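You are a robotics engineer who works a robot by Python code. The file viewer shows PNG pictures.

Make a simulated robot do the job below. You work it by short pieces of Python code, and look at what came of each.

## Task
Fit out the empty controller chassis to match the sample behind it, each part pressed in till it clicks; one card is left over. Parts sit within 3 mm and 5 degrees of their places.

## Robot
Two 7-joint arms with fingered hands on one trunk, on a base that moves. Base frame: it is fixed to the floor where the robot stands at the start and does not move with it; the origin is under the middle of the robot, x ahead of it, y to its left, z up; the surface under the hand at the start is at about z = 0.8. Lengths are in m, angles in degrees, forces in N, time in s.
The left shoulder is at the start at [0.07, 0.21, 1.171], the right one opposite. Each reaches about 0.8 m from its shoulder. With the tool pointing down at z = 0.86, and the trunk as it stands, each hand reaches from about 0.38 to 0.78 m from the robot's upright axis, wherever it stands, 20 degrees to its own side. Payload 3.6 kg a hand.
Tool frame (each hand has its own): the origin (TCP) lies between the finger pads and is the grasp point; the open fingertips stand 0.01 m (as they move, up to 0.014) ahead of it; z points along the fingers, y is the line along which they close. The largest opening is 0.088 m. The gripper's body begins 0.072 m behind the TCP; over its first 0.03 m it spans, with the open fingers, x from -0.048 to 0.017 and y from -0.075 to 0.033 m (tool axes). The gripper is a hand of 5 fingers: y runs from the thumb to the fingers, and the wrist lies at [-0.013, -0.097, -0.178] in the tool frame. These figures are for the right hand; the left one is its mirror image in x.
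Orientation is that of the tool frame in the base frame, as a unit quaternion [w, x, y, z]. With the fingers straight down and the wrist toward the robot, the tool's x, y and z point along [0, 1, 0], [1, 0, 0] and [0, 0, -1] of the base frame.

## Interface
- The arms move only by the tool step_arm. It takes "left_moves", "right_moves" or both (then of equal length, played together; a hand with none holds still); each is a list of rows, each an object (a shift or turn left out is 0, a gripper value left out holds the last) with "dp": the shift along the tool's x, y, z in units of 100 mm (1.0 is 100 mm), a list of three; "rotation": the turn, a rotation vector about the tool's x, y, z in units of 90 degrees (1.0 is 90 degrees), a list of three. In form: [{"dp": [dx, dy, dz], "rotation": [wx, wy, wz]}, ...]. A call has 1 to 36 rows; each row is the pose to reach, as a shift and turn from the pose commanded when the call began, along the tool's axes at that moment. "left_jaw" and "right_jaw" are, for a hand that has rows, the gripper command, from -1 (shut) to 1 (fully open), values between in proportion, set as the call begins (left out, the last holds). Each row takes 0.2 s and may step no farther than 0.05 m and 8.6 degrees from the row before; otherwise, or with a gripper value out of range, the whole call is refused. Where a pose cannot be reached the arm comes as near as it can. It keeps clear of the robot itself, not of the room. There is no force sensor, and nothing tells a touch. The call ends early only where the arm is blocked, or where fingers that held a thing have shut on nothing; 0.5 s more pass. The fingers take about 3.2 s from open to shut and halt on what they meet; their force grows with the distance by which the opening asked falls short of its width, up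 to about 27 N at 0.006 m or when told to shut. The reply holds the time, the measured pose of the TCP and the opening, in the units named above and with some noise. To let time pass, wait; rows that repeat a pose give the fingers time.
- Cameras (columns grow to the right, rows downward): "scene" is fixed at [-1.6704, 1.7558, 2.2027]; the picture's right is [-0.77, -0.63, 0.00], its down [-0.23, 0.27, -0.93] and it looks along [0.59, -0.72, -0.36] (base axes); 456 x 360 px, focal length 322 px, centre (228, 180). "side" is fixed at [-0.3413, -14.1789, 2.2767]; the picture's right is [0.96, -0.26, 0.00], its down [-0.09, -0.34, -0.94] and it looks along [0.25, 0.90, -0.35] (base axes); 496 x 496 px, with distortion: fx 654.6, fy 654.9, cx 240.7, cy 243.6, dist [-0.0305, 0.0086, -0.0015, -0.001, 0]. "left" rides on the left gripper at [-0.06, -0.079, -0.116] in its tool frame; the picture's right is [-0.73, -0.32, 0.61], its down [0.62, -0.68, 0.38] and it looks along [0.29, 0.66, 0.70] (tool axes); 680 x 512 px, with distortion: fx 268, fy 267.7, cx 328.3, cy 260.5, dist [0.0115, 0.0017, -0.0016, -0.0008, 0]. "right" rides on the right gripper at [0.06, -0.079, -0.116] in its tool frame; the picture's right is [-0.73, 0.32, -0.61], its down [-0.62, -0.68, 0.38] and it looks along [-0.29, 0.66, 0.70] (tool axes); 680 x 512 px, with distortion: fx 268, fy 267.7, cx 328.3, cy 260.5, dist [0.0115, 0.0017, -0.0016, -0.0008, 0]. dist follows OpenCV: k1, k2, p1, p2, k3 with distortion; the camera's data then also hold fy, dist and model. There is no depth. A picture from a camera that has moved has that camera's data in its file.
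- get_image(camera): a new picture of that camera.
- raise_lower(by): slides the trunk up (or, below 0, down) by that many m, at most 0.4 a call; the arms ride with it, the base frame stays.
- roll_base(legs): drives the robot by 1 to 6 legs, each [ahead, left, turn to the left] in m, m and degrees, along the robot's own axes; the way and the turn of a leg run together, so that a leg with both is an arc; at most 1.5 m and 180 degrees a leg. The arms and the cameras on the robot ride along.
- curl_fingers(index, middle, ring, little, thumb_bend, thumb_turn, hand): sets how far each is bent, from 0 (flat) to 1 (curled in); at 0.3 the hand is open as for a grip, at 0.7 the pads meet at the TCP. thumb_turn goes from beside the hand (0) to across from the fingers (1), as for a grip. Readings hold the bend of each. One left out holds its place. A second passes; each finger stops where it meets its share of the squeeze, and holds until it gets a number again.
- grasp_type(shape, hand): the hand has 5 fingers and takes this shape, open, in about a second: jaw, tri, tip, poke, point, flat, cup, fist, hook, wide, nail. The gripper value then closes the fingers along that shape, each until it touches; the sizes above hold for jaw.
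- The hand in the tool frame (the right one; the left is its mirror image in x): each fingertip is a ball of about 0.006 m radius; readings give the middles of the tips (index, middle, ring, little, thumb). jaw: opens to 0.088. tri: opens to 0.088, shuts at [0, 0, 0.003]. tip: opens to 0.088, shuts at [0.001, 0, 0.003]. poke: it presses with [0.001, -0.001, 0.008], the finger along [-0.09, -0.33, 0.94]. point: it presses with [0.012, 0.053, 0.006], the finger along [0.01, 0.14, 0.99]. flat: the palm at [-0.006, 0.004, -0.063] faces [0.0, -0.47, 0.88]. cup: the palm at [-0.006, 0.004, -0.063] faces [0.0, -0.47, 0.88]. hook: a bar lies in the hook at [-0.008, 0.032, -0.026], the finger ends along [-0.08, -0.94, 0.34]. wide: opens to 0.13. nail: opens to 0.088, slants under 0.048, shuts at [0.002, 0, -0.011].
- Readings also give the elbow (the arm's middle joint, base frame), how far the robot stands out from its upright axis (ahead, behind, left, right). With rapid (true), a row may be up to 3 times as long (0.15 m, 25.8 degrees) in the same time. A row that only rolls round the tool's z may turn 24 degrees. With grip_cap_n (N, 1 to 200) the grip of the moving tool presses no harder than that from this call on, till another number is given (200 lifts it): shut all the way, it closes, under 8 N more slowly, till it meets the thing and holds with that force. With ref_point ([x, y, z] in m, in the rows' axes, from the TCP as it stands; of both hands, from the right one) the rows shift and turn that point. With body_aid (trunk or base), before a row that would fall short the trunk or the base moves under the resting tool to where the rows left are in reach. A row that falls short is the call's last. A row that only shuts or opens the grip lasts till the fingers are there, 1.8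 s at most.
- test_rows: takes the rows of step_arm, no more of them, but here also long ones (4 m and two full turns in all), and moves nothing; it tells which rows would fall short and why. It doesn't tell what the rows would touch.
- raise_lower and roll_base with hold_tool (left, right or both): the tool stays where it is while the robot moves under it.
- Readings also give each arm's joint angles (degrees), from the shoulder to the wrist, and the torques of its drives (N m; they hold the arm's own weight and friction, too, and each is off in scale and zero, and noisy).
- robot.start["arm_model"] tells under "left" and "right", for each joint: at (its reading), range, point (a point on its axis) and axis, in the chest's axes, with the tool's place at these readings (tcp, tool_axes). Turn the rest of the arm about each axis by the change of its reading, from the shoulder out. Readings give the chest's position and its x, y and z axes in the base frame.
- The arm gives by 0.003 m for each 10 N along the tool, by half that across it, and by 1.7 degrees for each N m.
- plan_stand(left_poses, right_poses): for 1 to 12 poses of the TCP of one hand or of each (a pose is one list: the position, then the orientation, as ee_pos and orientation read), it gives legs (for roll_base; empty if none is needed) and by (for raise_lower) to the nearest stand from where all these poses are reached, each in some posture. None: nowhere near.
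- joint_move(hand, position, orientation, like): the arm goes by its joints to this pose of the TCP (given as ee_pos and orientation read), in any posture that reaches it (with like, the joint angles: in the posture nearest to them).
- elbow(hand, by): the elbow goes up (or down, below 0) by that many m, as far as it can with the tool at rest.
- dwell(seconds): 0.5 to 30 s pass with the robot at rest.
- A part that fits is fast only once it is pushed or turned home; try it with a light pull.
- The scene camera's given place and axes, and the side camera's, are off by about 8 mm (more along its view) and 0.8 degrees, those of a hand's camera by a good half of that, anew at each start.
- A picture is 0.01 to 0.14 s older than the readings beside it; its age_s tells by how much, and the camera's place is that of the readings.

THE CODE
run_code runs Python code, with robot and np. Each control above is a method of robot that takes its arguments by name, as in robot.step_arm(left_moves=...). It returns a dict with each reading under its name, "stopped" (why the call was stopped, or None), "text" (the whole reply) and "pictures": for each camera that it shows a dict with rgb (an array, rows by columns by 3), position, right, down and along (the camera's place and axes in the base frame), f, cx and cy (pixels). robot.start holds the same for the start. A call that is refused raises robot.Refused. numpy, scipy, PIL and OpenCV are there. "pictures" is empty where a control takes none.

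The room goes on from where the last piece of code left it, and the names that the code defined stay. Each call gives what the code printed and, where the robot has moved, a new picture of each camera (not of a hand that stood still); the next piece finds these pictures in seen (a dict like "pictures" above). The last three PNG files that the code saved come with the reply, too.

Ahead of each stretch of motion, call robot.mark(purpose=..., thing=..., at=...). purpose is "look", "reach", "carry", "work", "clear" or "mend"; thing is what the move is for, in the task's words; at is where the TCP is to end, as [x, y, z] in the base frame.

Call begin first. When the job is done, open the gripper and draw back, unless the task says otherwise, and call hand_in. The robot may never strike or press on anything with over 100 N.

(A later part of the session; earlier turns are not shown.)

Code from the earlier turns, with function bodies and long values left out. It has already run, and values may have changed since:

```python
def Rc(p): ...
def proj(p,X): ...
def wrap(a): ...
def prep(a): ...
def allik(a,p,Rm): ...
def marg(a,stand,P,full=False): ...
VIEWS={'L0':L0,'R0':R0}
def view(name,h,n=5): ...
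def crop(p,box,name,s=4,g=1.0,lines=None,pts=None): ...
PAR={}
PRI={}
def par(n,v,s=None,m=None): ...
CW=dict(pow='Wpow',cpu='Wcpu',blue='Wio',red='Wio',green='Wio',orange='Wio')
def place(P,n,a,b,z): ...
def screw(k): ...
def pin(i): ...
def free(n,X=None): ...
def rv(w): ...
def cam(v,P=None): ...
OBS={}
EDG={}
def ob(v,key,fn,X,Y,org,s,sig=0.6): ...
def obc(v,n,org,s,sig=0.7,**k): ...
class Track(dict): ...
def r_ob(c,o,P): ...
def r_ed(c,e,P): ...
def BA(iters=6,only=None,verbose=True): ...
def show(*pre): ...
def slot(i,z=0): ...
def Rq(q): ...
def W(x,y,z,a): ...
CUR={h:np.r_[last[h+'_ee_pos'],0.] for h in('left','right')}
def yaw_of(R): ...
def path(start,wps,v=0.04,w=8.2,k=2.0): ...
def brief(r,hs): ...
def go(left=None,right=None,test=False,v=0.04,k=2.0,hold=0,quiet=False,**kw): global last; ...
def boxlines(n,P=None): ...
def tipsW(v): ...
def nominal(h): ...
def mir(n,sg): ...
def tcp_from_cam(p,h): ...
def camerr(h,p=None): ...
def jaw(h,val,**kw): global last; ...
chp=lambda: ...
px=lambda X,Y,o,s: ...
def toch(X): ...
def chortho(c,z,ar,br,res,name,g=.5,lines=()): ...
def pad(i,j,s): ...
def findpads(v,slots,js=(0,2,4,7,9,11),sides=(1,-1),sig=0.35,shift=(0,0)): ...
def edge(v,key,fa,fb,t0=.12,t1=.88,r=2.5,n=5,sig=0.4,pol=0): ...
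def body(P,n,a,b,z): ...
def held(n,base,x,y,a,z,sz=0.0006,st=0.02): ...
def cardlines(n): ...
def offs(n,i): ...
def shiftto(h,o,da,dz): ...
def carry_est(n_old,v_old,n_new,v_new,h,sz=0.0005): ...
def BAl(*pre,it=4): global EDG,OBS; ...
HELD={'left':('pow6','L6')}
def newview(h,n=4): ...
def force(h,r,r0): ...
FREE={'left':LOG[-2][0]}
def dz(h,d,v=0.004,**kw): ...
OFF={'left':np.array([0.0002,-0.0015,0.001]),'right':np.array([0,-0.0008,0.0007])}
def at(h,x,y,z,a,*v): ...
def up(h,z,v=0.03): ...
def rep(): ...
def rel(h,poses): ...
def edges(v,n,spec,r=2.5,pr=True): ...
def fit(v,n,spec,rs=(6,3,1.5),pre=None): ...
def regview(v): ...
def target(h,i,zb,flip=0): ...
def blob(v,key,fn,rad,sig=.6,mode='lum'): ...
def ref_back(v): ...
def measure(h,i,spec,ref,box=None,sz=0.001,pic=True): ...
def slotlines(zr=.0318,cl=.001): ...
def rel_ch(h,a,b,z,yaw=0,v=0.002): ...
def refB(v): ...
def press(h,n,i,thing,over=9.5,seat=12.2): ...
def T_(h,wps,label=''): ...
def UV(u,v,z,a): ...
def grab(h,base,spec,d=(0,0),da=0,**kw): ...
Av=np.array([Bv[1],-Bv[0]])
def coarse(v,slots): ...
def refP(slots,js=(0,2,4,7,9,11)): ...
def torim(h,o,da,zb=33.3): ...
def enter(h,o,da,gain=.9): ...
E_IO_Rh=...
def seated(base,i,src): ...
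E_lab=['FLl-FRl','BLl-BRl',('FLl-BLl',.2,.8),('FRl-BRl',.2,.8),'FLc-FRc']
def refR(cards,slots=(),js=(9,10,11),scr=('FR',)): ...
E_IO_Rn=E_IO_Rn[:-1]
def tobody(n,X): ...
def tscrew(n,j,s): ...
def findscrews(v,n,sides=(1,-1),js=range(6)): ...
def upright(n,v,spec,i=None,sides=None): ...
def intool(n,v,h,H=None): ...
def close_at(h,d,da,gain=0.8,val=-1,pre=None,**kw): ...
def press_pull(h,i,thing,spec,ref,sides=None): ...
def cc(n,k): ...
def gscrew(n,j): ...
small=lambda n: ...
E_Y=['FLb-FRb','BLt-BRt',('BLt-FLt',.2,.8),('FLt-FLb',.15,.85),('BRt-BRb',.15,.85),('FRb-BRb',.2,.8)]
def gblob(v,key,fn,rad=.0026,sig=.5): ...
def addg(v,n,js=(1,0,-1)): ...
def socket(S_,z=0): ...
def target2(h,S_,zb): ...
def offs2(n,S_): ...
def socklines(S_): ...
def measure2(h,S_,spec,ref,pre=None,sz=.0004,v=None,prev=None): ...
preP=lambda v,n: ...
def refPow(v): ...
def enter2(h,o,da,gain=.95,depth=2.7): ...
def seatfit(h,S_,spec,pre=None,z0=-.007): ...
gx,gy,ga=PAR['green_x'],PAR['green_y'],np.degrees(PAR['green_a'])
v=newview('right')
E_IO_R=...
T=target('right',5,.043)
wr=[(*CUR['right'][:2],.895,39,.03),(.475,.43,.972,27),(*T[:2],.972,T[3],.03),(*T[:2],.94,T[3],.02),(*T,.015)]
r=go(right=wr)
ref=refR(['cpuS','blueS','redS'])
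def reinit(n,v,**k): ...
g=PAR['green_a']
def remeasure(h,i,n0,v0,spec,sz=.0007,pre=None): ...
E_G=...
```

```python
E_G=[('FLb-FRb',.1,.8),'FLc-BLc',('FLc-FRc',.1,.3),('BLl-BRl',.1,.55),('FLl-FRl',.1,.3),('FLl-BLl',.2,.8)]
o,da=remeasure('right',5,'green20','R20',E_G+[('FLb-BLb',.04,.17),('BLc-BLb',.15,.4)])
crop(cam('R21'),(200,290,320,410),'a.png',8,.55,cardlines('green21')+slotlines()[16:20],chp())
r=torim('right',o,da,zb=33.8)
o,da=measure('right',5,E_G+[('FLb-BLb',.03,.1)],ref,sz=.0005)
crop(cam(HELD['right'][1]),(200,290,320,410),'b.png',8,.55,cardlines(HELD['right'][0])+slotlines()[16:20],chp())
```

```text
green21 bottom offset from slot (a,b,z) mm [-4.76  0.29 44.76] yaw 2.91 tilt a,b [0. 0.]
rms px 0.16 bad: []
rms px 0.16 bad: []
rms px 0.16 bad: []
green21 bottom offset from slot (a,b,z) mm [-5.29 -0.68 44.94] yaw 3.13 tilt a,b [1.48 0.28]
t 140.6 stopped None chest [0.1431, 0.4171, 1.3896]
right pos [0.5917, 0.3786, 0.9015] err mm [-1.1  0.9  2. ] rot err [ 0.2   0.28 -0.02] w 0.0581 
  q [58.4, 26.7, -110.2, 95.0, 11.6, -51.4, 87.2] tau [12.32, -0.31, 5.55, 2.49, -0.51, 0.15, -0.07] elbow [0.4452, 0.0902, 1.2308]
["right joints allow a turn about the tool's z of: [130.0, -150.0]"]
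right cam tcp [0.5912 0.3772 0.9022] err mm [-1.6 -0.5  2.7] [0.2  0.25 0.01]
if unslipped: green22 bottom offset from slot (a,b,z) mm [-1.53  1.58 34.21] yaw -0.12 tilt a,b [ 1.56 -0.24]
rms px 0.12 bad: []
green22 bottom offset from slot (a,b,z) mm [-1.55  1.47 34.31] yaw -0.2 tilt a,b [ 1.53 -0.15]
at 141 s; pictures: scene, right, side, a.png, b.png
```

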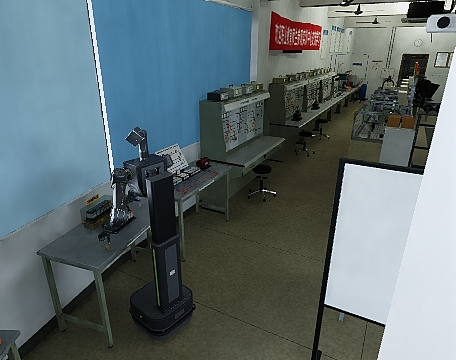

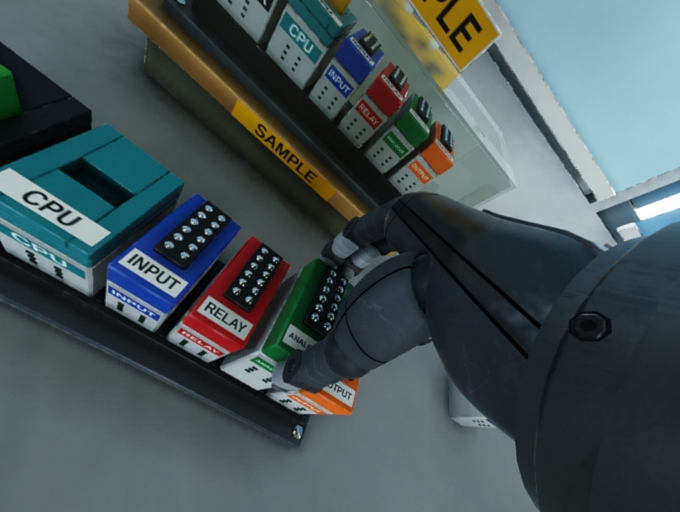

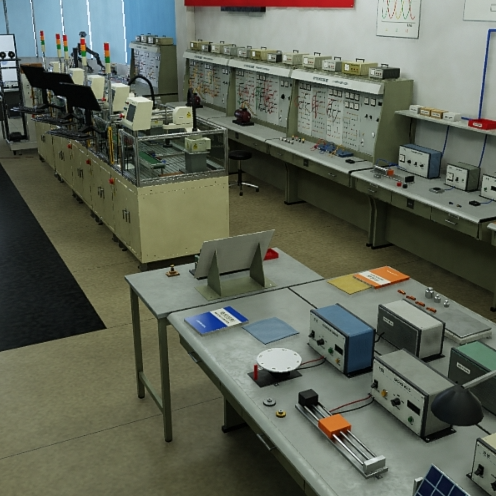

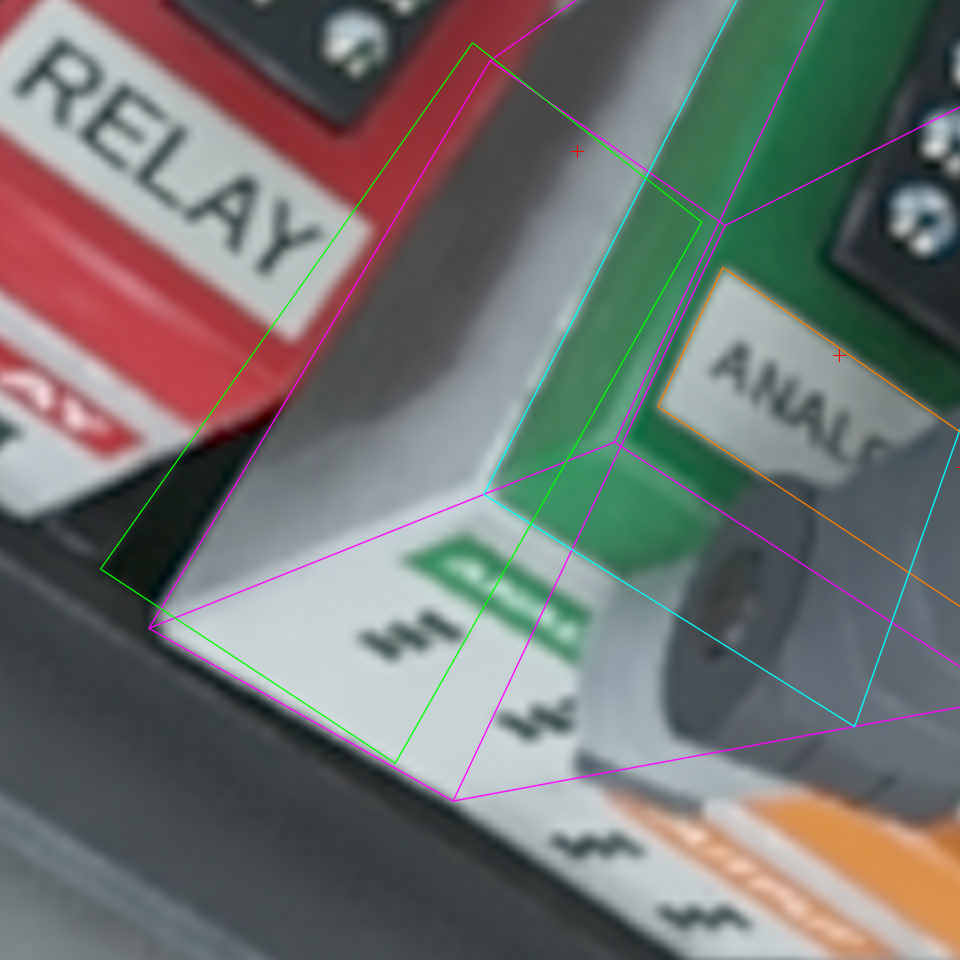

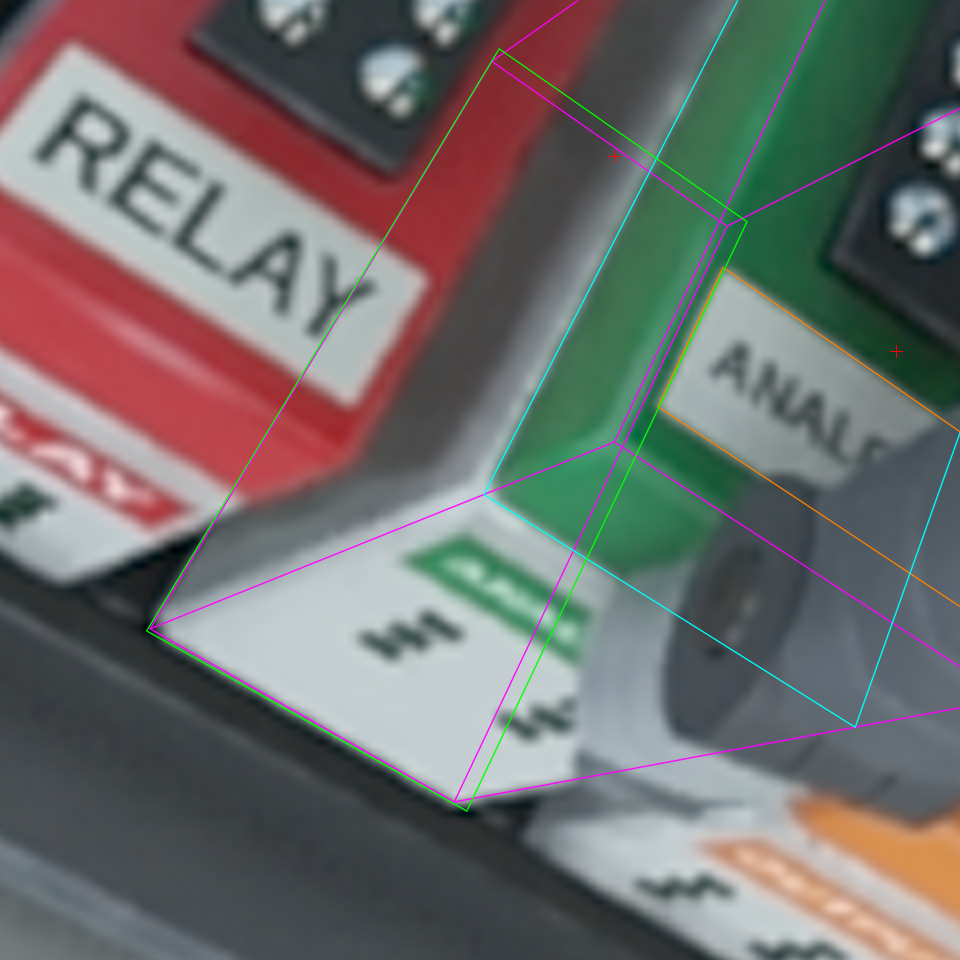

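```python
F=enter('right',o,da,gain=.92); o,da=measure('right',5,E_G[1:]+[('FRb-FRc',.12,.27)],ref,sz=.0007)
```

```text
t 142.2 stopped None chest [0.1431, 0.417, 1.3896]
right pos [0.5926, 0.3777, 0.8937] err mm [-2.   0.8  0.2] rot err [ 0.2   0.28 -0.18] w 0.0581 
  q [57.7, 26.3, -110.1, 93.5, 11.2, -50.5, 87.1] tau [12.29, -1.13, 5.74, 2.08, -0.48, 0.22, -0.13] elbow [0.4463, 0.0924, 1.2276]
["right joints allow a turn about the tool's z of: [40.0, -150.0]"]
force on hand N [-1.4 -1.2  2. ]
right cam tcp [0.5939 0.3783 0.8956] err mm [-0.7  1.3  2.1] [ 0.26  0.26 -0.15]
if unslipped: green23 bottom offset from slot (a,b,z) mm [-0.11  0.33 28.23] yaw -0.19 tilt a,b [ 1.55 -0.17]
rms px 0.12 bad: []
green23 bottom offset from slot (a,b,z) mm [-0.12  0.28 28.35] yaw -0.18 tilt a,b [ 1.52 -0.09]
at 142 s; pictures: scene, right, side, b.png
```

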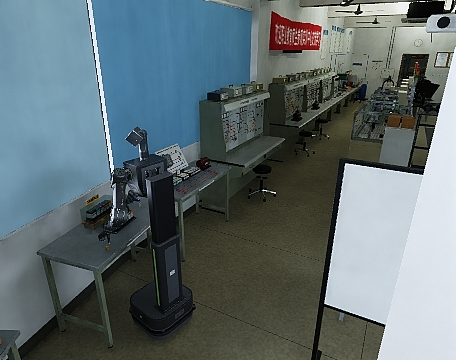

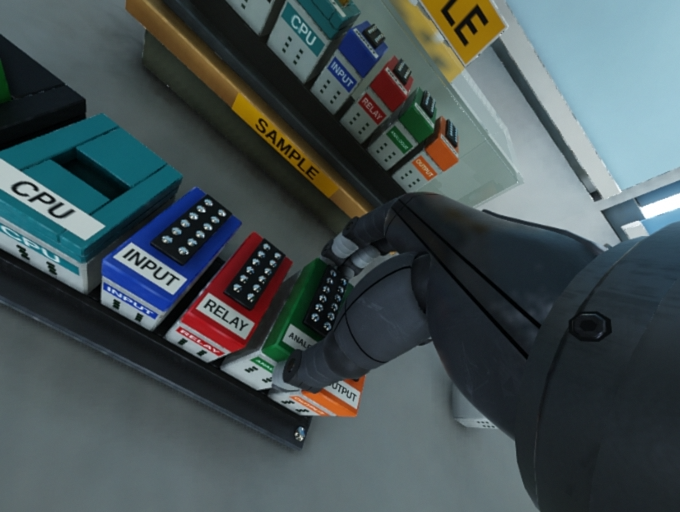

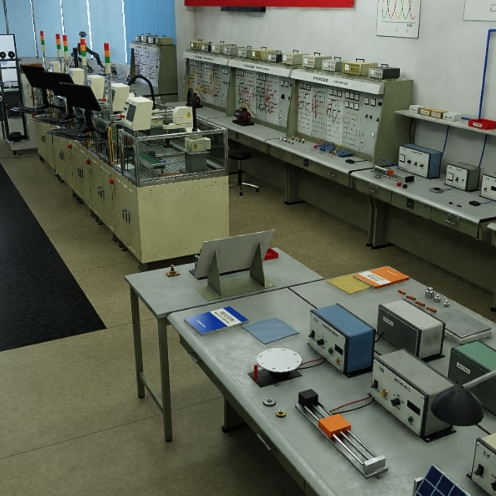

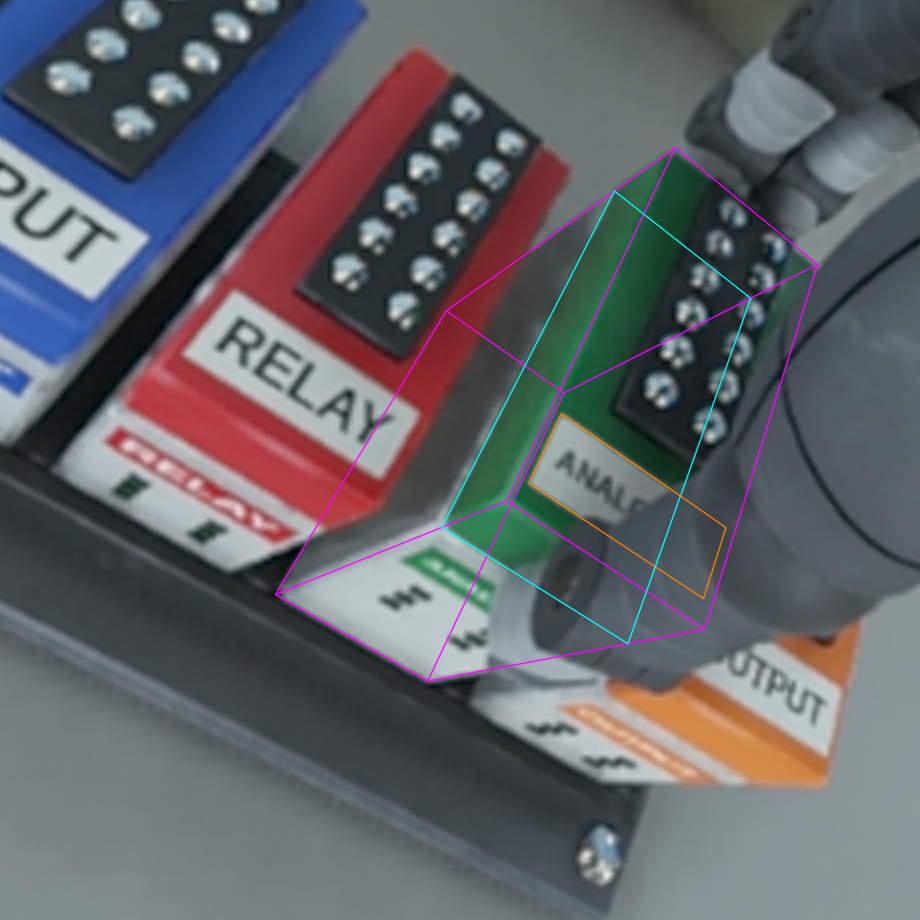

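```python
press_pull('right',5,'ANALOGUE card',[('FLc-FRc',.08,.22),('BLl-BRl',.1,.5),('FLl-FRl',.08,.28),('FLl-BLl',.2,.8)],refR(['blueS','redS','cpuS']),(1,))
```

```text
t 143.9 stopped None chest [0.1399, 0.4175, 1.3916]
right pos [0.5922, 0.3761, 0.8764] err mm [-1.3 -0.3  8.6] rot err [ 0.35 -0.1  -0.18] w 0.058 
  q [55.7, 24.8, -110.7, 89.3, 8.6, -48.1, 88.9] tau [4.22, 0.35, -1.47, 0.76, 1.05, 0.3, -0.19] elbow [0.4432, 0.1004, 1.2203]
["right joints allow a turn about the tool's z of: [130.0, -130.0]"]
force on hand N [ 1.9 -1.4 21.2]
right cam tcp [0.5921 0.3778 0.8783] err mm [-1.4  1.4 10.5] [ 0.32 -0.19 -0.16]
if unslipped: green24 bottom offset from slot (a,b,z) mm [-0.79  0.6  10.5 ] yaw -0.23 tilt a,b [ 1.07 -0.06]
rms px 0.13 bad: []
green24 bottom offset from slot (a,b,z) mm [-2.500e-01 -1.000e-02  1.238e+01] yaw -0.08 tilt a,b [ 0.05 -0.02]
rms px 0.15 bad: []
rms px 0.15 bad: []
rms px 0.15 bad: []
green24 bottom offset from slot (a,b,z) mm [-1.400e-01 -1.000e-02  1.233e+01] yaw 0.01 tilt a,b [-0.01 -0.  ]
t 145.0 stopped None chest [0.1434, 0.4185, 1.3917]
right pos [0.5916, 0.3775, 0.8785] err mm [-1.9  1.1 -0.8] rot err [ 0.28 -0.2  -0.18] w 0.058 
  q [55.8, 25.3, -110.5, 90.4, 8.7, -48.8, 88.6] tau [13.75, 0.01, 6.84, 2.48, -0.6, -0.13, -0.06] elbow [0.4402, 0.097, 1.2218]
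["right joints allow a turn about the tool's z of: [130.0, -140.0]"]
  tips [[0.0057, 0.027, 0.0027], [-0.0089, 0.027, 0.0022], [-0.0018, -0.0378, 0.0042]]
force on hand N [ 0.2  1.7 -4.5]
right cam tcp [0.5906 0.3765 0.8797] err mm [-2.9  0.1  0.4] [ 0.31 -0.03 -0.17]
if unslipped: green25 bottom offset from slot (a,b,z) mm [-0.86 -0.15 14.04] yaw 0.1 tilt a,b [0.14 0.03]
rms px 0.14 bad: []
green25 bottom offset from slot (a,b,z) mm [-0.23  0.12 12.6 ] yaw -0.01 tilt a,b [-0.05 -0.04]
rms px 0.17 bad: []
rms px 0.17 bad: []
rms px 0.17 bad: []
green25 bottom offset from slot (a,b,z) mm [-1.900e-01 -1.000e-02  1.237e+01] yaw -0.01 tilt a,b [-0. -0.]
at 145 s; pictures: scene, right, side, b.png
```

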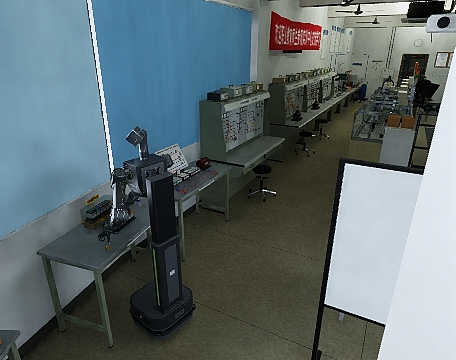

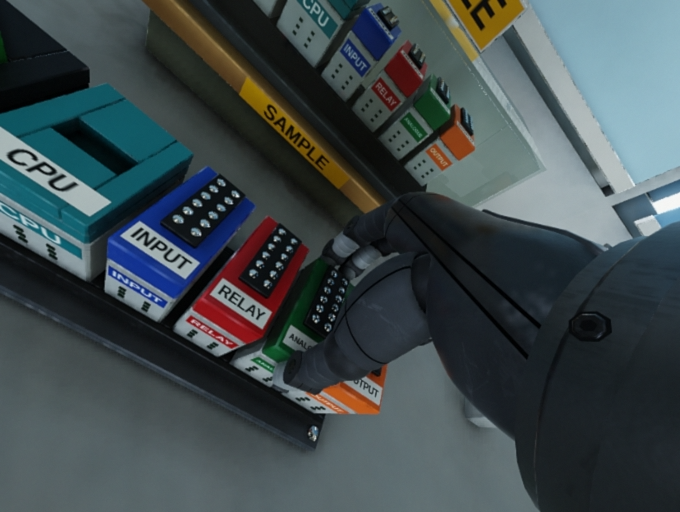

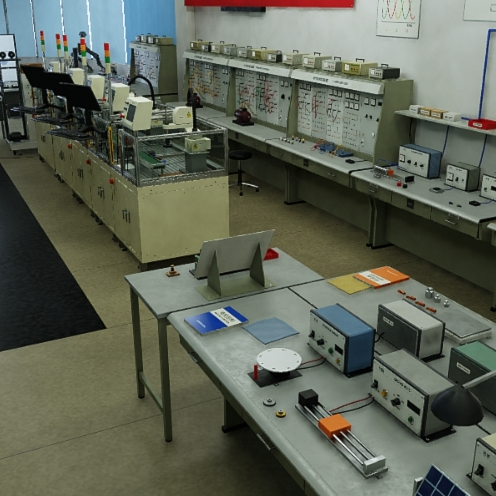

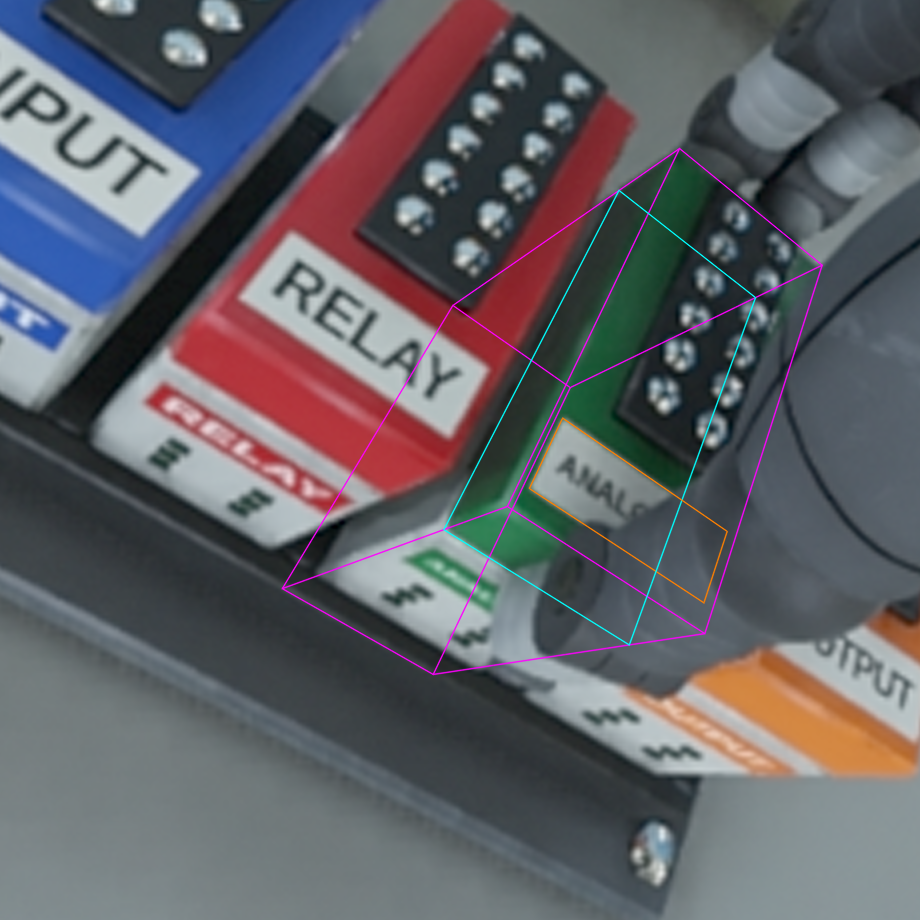

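```python
seated('green',5,'green25'); BK=dict(PAR)
d,da=intool('yel','L37','left',PAR['Hyel'])
q=CUR['left'].copy(); q[:3]+=d; q[2]-=0.0052; q[3]+=da
wl=[(*q,.005)]; wr=[up('right',.93),(.53,.20,.98,45)]
go(left=wl,right=wr,test=True)
sk=socket('cpuS'); T_('left',[q,(q[0],q[1],.87,6),(.43,.62,.95,10),(*sk[:2],.948,16),(*sk[:2],.925,19.8),(*sk[:2],.895,19.8)])
robot.mark(purpose='clear',thing='ANALOGUE card',at=[0.53,0.20,0.98])
r=jaw('right',1)
robot.mark(purpose='reach',thing='yellow part (left hand; the right hand draws back)',at=[PAR['yel_x'],PAR['yel_y'],0.8255])
r=go(left=wl,right=wr,left_jaw=-0.35)
v=newview('left'); vr=newview('right')
crop(cam(v),(280,230,440,390),'a.png',6,.7,boxlines('yel'))
```

```text
yel top centre in tool mm [-0.2  0.  35.8] yaw -0.35
11 every row is in reach
left fingertips at the last pose, as now bent (base frame): [[0.361, 0.724, 0.82], [0.359, 0.739, 0.82], [0.324, 0.748, 0.871], [0.322, 0.758, 0.876], [0.303, 0.725, 0.822]]
right fingertips at the last pose, as now bent (base frame): [[0.544, 0.224, 0.978], [0.554, 0.213, 0.978], [0.541, 0.183, 1.036], [0.547, 0.175, 1.04], [0.503, 0.173, 0.977]]
 every row is in reach
t 146.8 stopped None chest [0.143, 0.4185, 1.392]
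right pos [0.5922, 0.3776, 0.8796] err mm [-1.3  1.2  0.3] rot err [ 0.13  0.19 -0.09] w 0.0861 
  q [56.1, 25.3, -110.5, 90.5, 9.5, -48.9, 88.2] tau [12.08, -0.68, 5.11, 2.1, -0.36, 0.12, -0.12] elbow [0.4421, 0.0985, 1.2225]
["right joints allow a turn about the tool's z of: [130.0, -140.0]"]
  tips [[0.0074, 0.0498, 0.0023], [-0.0083, 0.0509, 0.0025], [-0.0215, -0.0059, -0.0467], [-0.0303, -0.0066, -0.0526], [0.0002, -0.051, 0.0012]] [0.3, 0.3, 0.95, 0.97, 0.3, 0.97]
t 149.7 stopped None chest [0.1429, 0.4167, 1.391]
left pos [0.3315, 0.7272, 0.8234] err mm [-1.2 -1.8  0.4] rot err [0.15 0.17 0.21] w 0.029 
  q [-51.5, 26.5, -1.6, 107.3, -12.6, -21.2, 43.9] tau [-4.32, 3.59, 1.45, 3.7, -0.12, 0.37, 0.02] elbow [0.0175, 0.764, 1.1966]
right pos [0.5271, 0.2007, 0.9808] err mm [-2.9  0.7  0.8] rot err [ 0.21 -0.09 -0.03] w 0.086 
  q [81.1, 65.5, -129.1, 118.6, 23.4, -20.3, 49.9] tau [9.56, -0.15, 4.69, 1.75, -0.07, 0.34, -0.12] elbow [0.3485, -0.0623, 1.3497]
["left joints allow a turn about the tool's z of: [280.0, -40.0]", "right joints allow a turn about the tool's z of: [70.0, -10.0]"]
left cam tcp [0.3333 0.7266 0.8251] err mm [ 0.6 -2.4  2.1] [0.   0.19 0.18]
right cam tcp [0.5271 0.2007 0.982 ] err mm [-2.9  0.7  2. ] [0.22 0.07 0.05]
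at 150 s; pictures: scene, right, left, side, a.png
```

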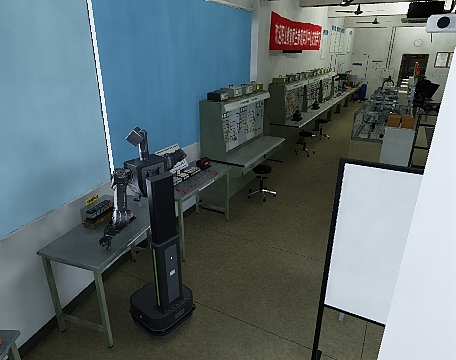

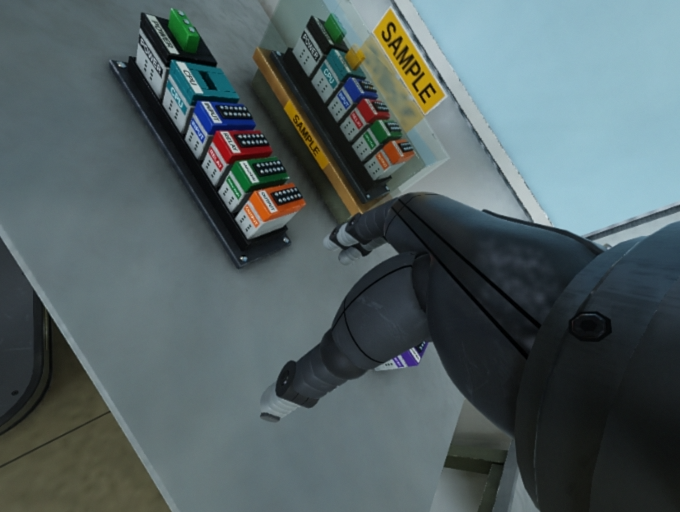

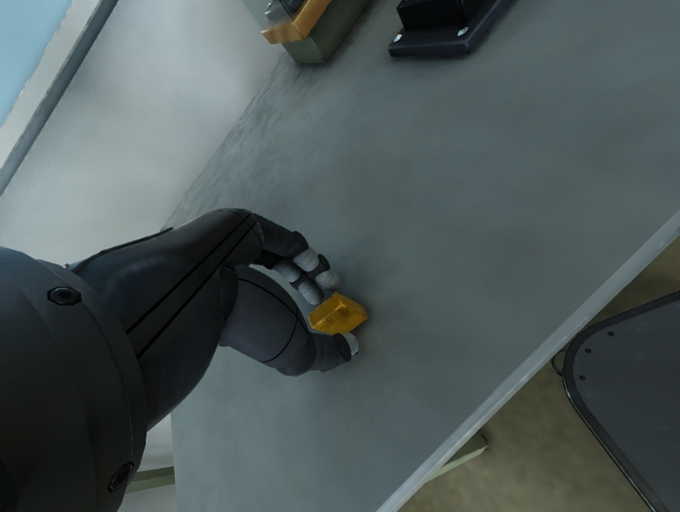

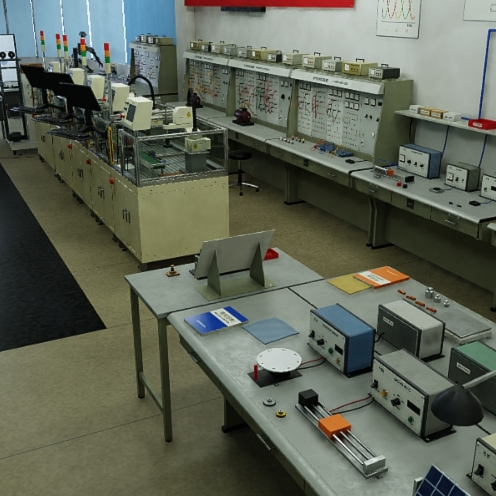

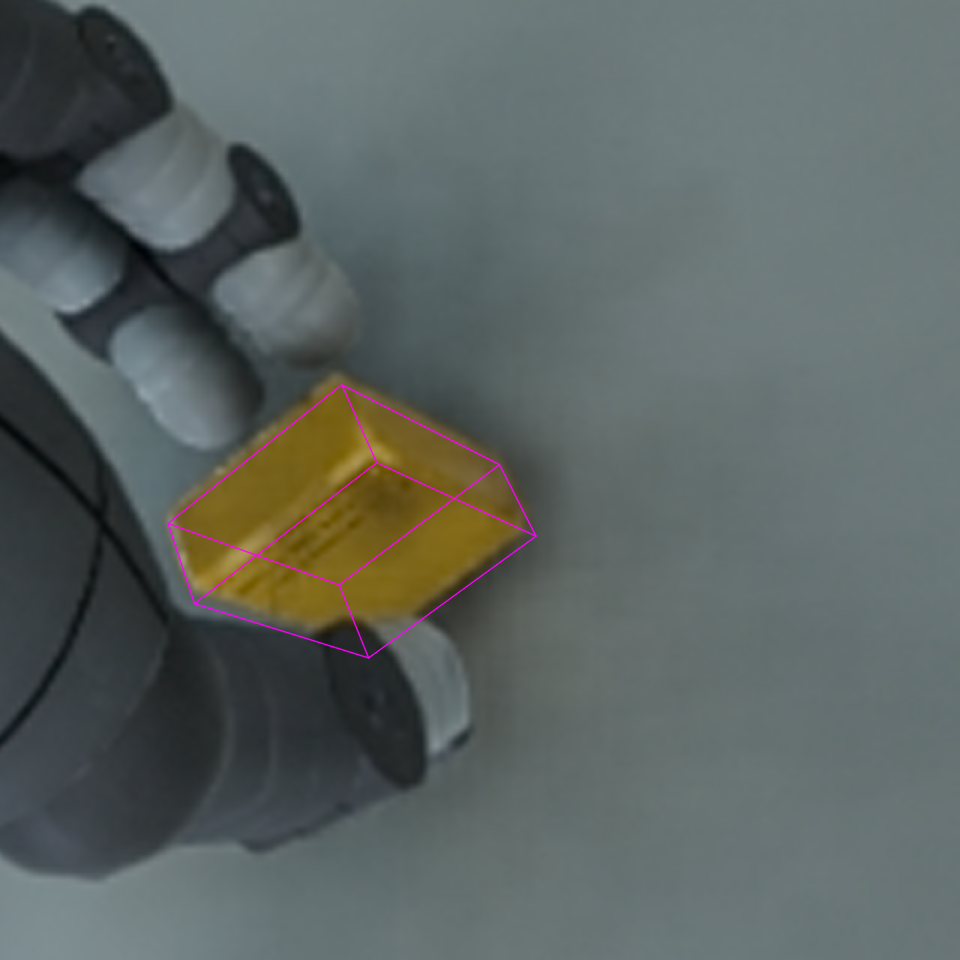

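```python
E_Y2=[('FRb-FLb',.1,.62),'BLt-BRt',('BLt-FLt',.2,.8),('FLt-FLb',.15,.55),('BRt-BRb',.15,.85),('FRb-BRb',.2,.8)]
fit('L38','yel',E_Y2,rs=(3,1.5))
BA(3,only=lambda n:n.startswith(('yel_','L37_','L38_')) or n[1:]=='yel',verbose=False); show('Wy','Dy','Hy','L38')
d,da=intool('yel','L38','left',PAR['Hyel'])
if np.linalg.norm(d[:2])>.0012:
    q=CUR['left'].copy(); q[:2]+=.7*d[:2]; go(left=[q],k=.5,left_jaw=-.5)
r=jaw('left',-1,grip_cap_n=20)
v=newview('left'); n='yel'+v[1:]; held(n,'yel',PAR['yel_x'],PAR['yel_y'],np.degrees(PAR['yel_a']),0,sz=.0004,st=.06); HELD['left']=(n,v)
for k in('FL','BL'): blob(v,'s'+k,screw(k),.0035,.6)
crop(cam(v),(280,230,440,390),'a.png',6,.7,boxlines(n))
```

```text
rms px 0.66 bad: [(('L38', 'eyelBLt-FLt'), [-1.9, -0.1, -0.4]), (('L38', 'eyelFLt-FLb'), [1.5, 1.2, 0.7, 0.2, -0.2])]
rms px 0.41 bad: [(('L38', 'eyelFLt-FLb'), [1.4, 1.0, 0.4, 0.0])]
Wyel=23.8±0.1  Dyel=9.6±0.1  Hyel=29.0±0.1  L38_t0=-0.4±0.4  L38_r0=0.03±0.08°  L38_t1=0.4±0.4  L38_r1=-0.02±0.08°  L38_t2=-1.1±0.5  L38_r2=-0.02±0.09°
yel top centre in tool mm [ 0.4 -0.5 -6.7] yaw 0.51
t 151.7 stopped None chest [0.1429, 0.4166, 1.391]
left pos [0.3315, 0.7272, 0.8234] err mm [-1.2 -1.8  0.4] rot err [0.15 0.17 0.21] w 0.0031 
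  q [-51.5, 26.5, -1.6, 107.3, -12.6, -21.2, 43.9] tau [-3.96, 3.29, 1.65, 3.63, -0.11, 0.39, 0.03] elbow [0.0175, 0.764, 1.1966]
["left joints allow a turn about the tool's z of: [280.0, -40.0]"]
  tips [[-0.0085, 0.0081, 0.0031], [0.0047, 0.0066, 0.0029], [0.0215, -0.0058, -0.0512], [0.0297, -0.0068, -0.0556], [-0.0009, -0.0093, 0.0021]] [0.69, 0.68, 0.99, 1.0, 0.67, 1.0]
left cam tcp [0.3331 0.7265 0.8251] err mm [ 0.4 -2.5  2.1] [0.01 0.19 0.18]
at 152 s; pictures: scene, left, side, a.png
```

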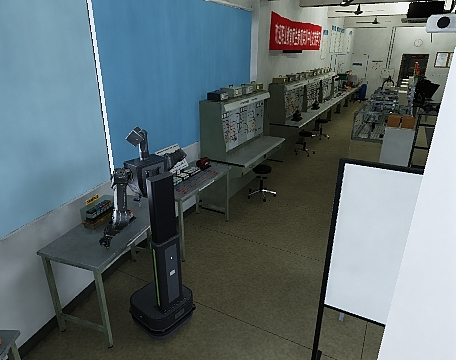

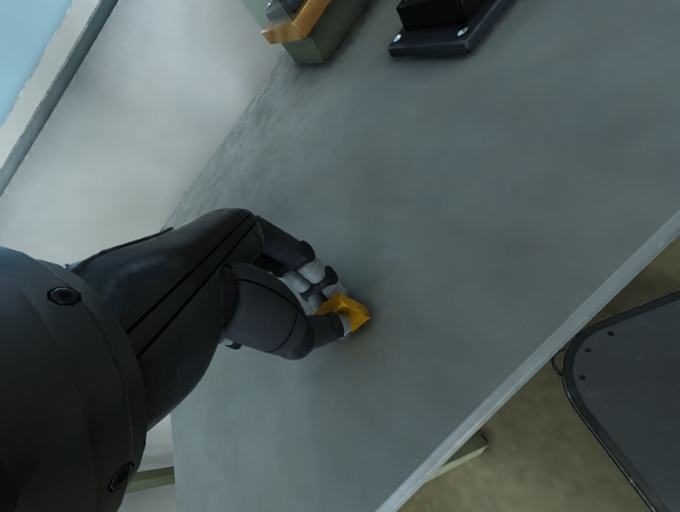

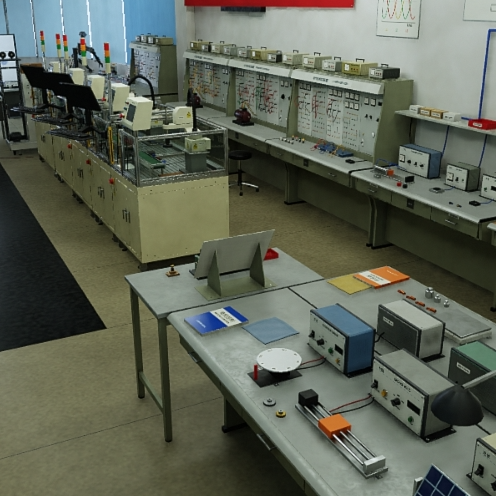

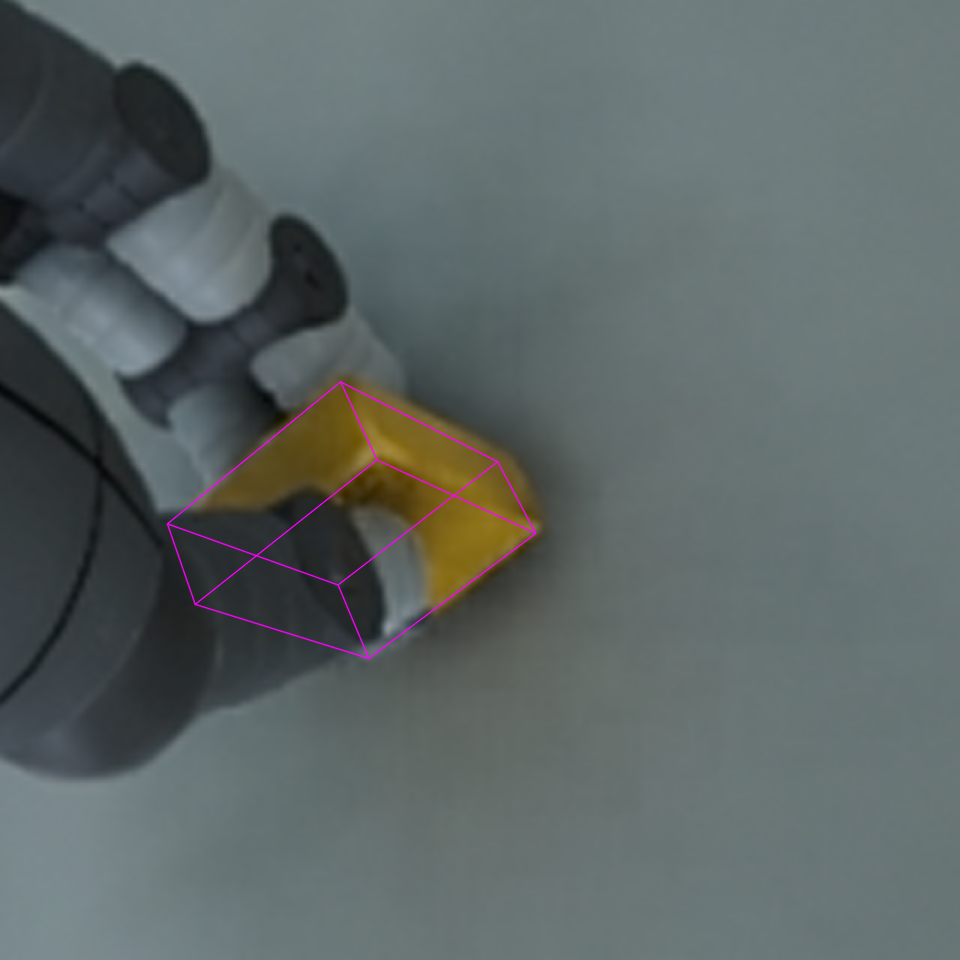

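```python
_edges=edges
def edges(v,n,spec,r=2.5,pr=True):
    if CW[n]!='Wyel': return _edges(v,n,spec,r,pr)
    rgb=VIEWS[v]['rgb']; a=rgb.astype(np.float32); yv=(a[...,0]*.65+a[...,1]*.35)-a[...,2]; VIEWS[v]['rgb']=np.repeat(yv[...,None],3,2); out={}
    try:
        c=cam(v)
        for s in spec:
            s=(s,) if isinstance(s,str) else s; a_,b_=s[0].split('-'); A,B=cc(n,a_)(PAR),cc(n,b_)(PAR); u=proj(c,[A,B,(A+B)/2,body(PAR,n,0,0,PAR['Hyel']/2)]); d=u[1]-u[0]
            out[s[0]]=edge(v,n+s[0],cc(n,a_),cc(n,b_),*s[1:3],r=r,pol=np.sign(np.array([-d[1],d[0]])@(u[3]-u[2])),n=4)
    finally: VIEWS[v]['rgb']=rgb
    if pr: print(v,n,out)
for it in range(2):
    edges('L37','yel',E_Y,r=2,pr=it); edges('L38','yel',E_Y2,r=2,pr=it); BA(3,only=lambda n:n.startswith(('yel_','L37_','L38_')) or n[1:]=='yel',verbose=False)
show('Wy','Dy','Hy','L38')
for i in range(3):
    for k in 'tr': par(f'L39_{k}{i}',PAR[f'L38_{k}{i}'],.0002)
for k in list(OBS):
    if k[0]=='L39': del OBS[k]
E_Yh=[('FRb-FLb',.1,.55),('BRt-BLt',.12,.7),('BRt-BRb',.15,.85),('FRb-BRb',.25,.75)]
fit('L39','yel39',E_Yh,rs=(3,1.5)); show('yel39'); intool('yel39','L39','left',PAR['Hyel'])
crop(cam('L39'),(295,255,415,375),'a.png',8,.7,boxlines('yel39'))
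```

```text
L37 yel {'FLb-FRb': [0.3, 0.2, 0.1, 0.0], 'BLt-BRt': [0.2, 0.0, -0.1, -0.4], 'BLt-FLt': [-0.1, -0.1, -0.1, -0.1], 'FLt-FLb': [-0.3, -0.4, -0.3, -0.3], 'BRt-BRb': [0.3, 0.0, 0.0, 0.0], 'FRb-BRb': [-1.9, -0.1, 0.0, 0.0]}
L38 yel {'FRb-FLb': [0.1, 0.1, -0.1, -0.2], 'BLt-BRt': [0.3, 0.1, 0.1, 0.0], 'BLt-FLt': [0.0, 0.2, 0.3, 0.2], 'FLt-FLb': [-0.3, -0.2, -0.2, -0.3], 'BRt-BRb': [0.0, -0.1, 0.0, 0.0], 'FRb-BRb': [0.0, 0.0, 0.0, 0.0]}
Wyel=23.6±0.1  Dyel=9.3±0.1  Hyel=29.1±0.1  L38_t0=-1.0±0.4  L38_r0=0.03±0.08°  L38_t1=0.1±0.4  L38_r1=-0.00±0.08°  L38_t2=-0.1±0.5  L38_r2=0.00±0.09°
rms px 0.06 bad: []
rms px 0.06 bad: []
yel39_x=330.9±0.4  yel39_y=725.5±0.3  yel39_a=7.59±1.63°  yel39_z=0.0±0.4  yel39_ta=27.4±10.0  yel39_tb=33.8±13.7
yel39 top centre in tool mm [-0.1 -0.6 -5.8] yaw 1.28
at 152 s; pictures: a.png
```

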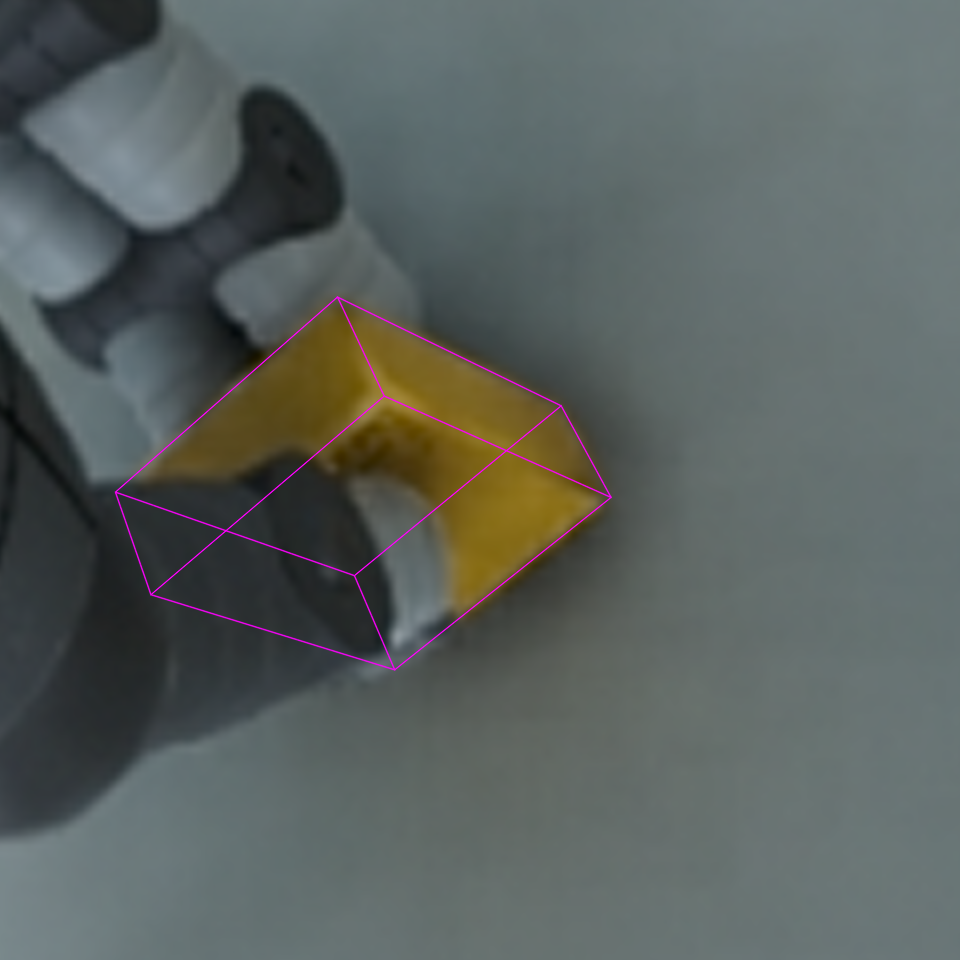

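```python
T=target2('left','cpuS',.008); print(T)
wl=[(*CUR['left'][:2],.86,7,.025),(.41,.62,.942,10),(*(T[:2]-.03*Av),.945,15),(*T[:2],.935,T[3],.02),(*T,.012)]
go(left=wl,test=True)
robot.mark(purpose='carry',thing='yellow part',at=[T[0],T[1],0.904])
r=go(left=wl); FREE['left']=r; print(r['left_fingertips'])
def refCpu(v):
    for n in('blueS','redS','greenS'): edges(v,n,E_lab,r=4,pr=False)
    edges(v,'cpuS',E_lab,r=4,pr=False)
o,da=measure2('left','cpuS',E_Yh,refCpu,sz=.0006)
vr=newview('right',8)
crop(cam(vr),(150,20,270,140),'a.png',8,.6,boxlines(HELD['left'][0])+socklines('cpuS')+cardlines('blueS'))
```

```text
[ 0.54914242  0.48860643  0.91914289 18.32080091]
15 every row is in reach
left fingertips at the last pose, as now bent (base frame): [[0.558, 0.482, 0.917], [0.553, 0.494, 0.917], [0.536, 0.505, 0.971], [0.532, 0.513, 0.976], [0.54, 0.483, 0.918]]
t 156.0 stopped None chest [0.1452, 0.4144, 1.3899]
left pos [0.5489, 0.4866, 0.9208] err mm [-0.2 -2.   1.7] rot err [ 0.    0.   -0.09] w 0.0036 
  q [-8.6, -0.8, -28.4, 105.9, -31.8, -72.8, 48.2] tau [3.39, -2.28, -0.5, 5.06, -0.31, 0.43, 0.07] elbow [0.1883, 0.606, 1.0873]
["left joints allow a turn about the tool's z of: [270.0, -10.0]"]
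[[-0.0073, 0.0081, 0.0028], [0.0087, 0.0069, 0.004], [0.0202, -0.0035, -0.0544], [0.0309, -0.0037, -0.0591], [-0.0009, -0.0087, 0.0022]]
left cam tcp [0.5485 0.4866 0.9204] err mm [-0.6 -2.   1.3] [ 0.04 -0.06 -0.13]
if unslipped: yel40 foot offset from socket (a,b,z) mm [0.04 0.43 8.29] yaw -0.32 tilt a,b [1.29 1.99]
rms px 0.09 bad: []
yel40 foot offset from socket (a,b,z) mm [-0.32  2.41  8.34] yaw 3.57 tilt a,b [1.98 0.57]
right cam tcp [0.5272 0.1994 0.9819] err mm [-2.8 -0.6  1.9] [ 0.21  0.13 -0.03]
at 156 s; pictures: scene, left, side, b.png, a.png
```

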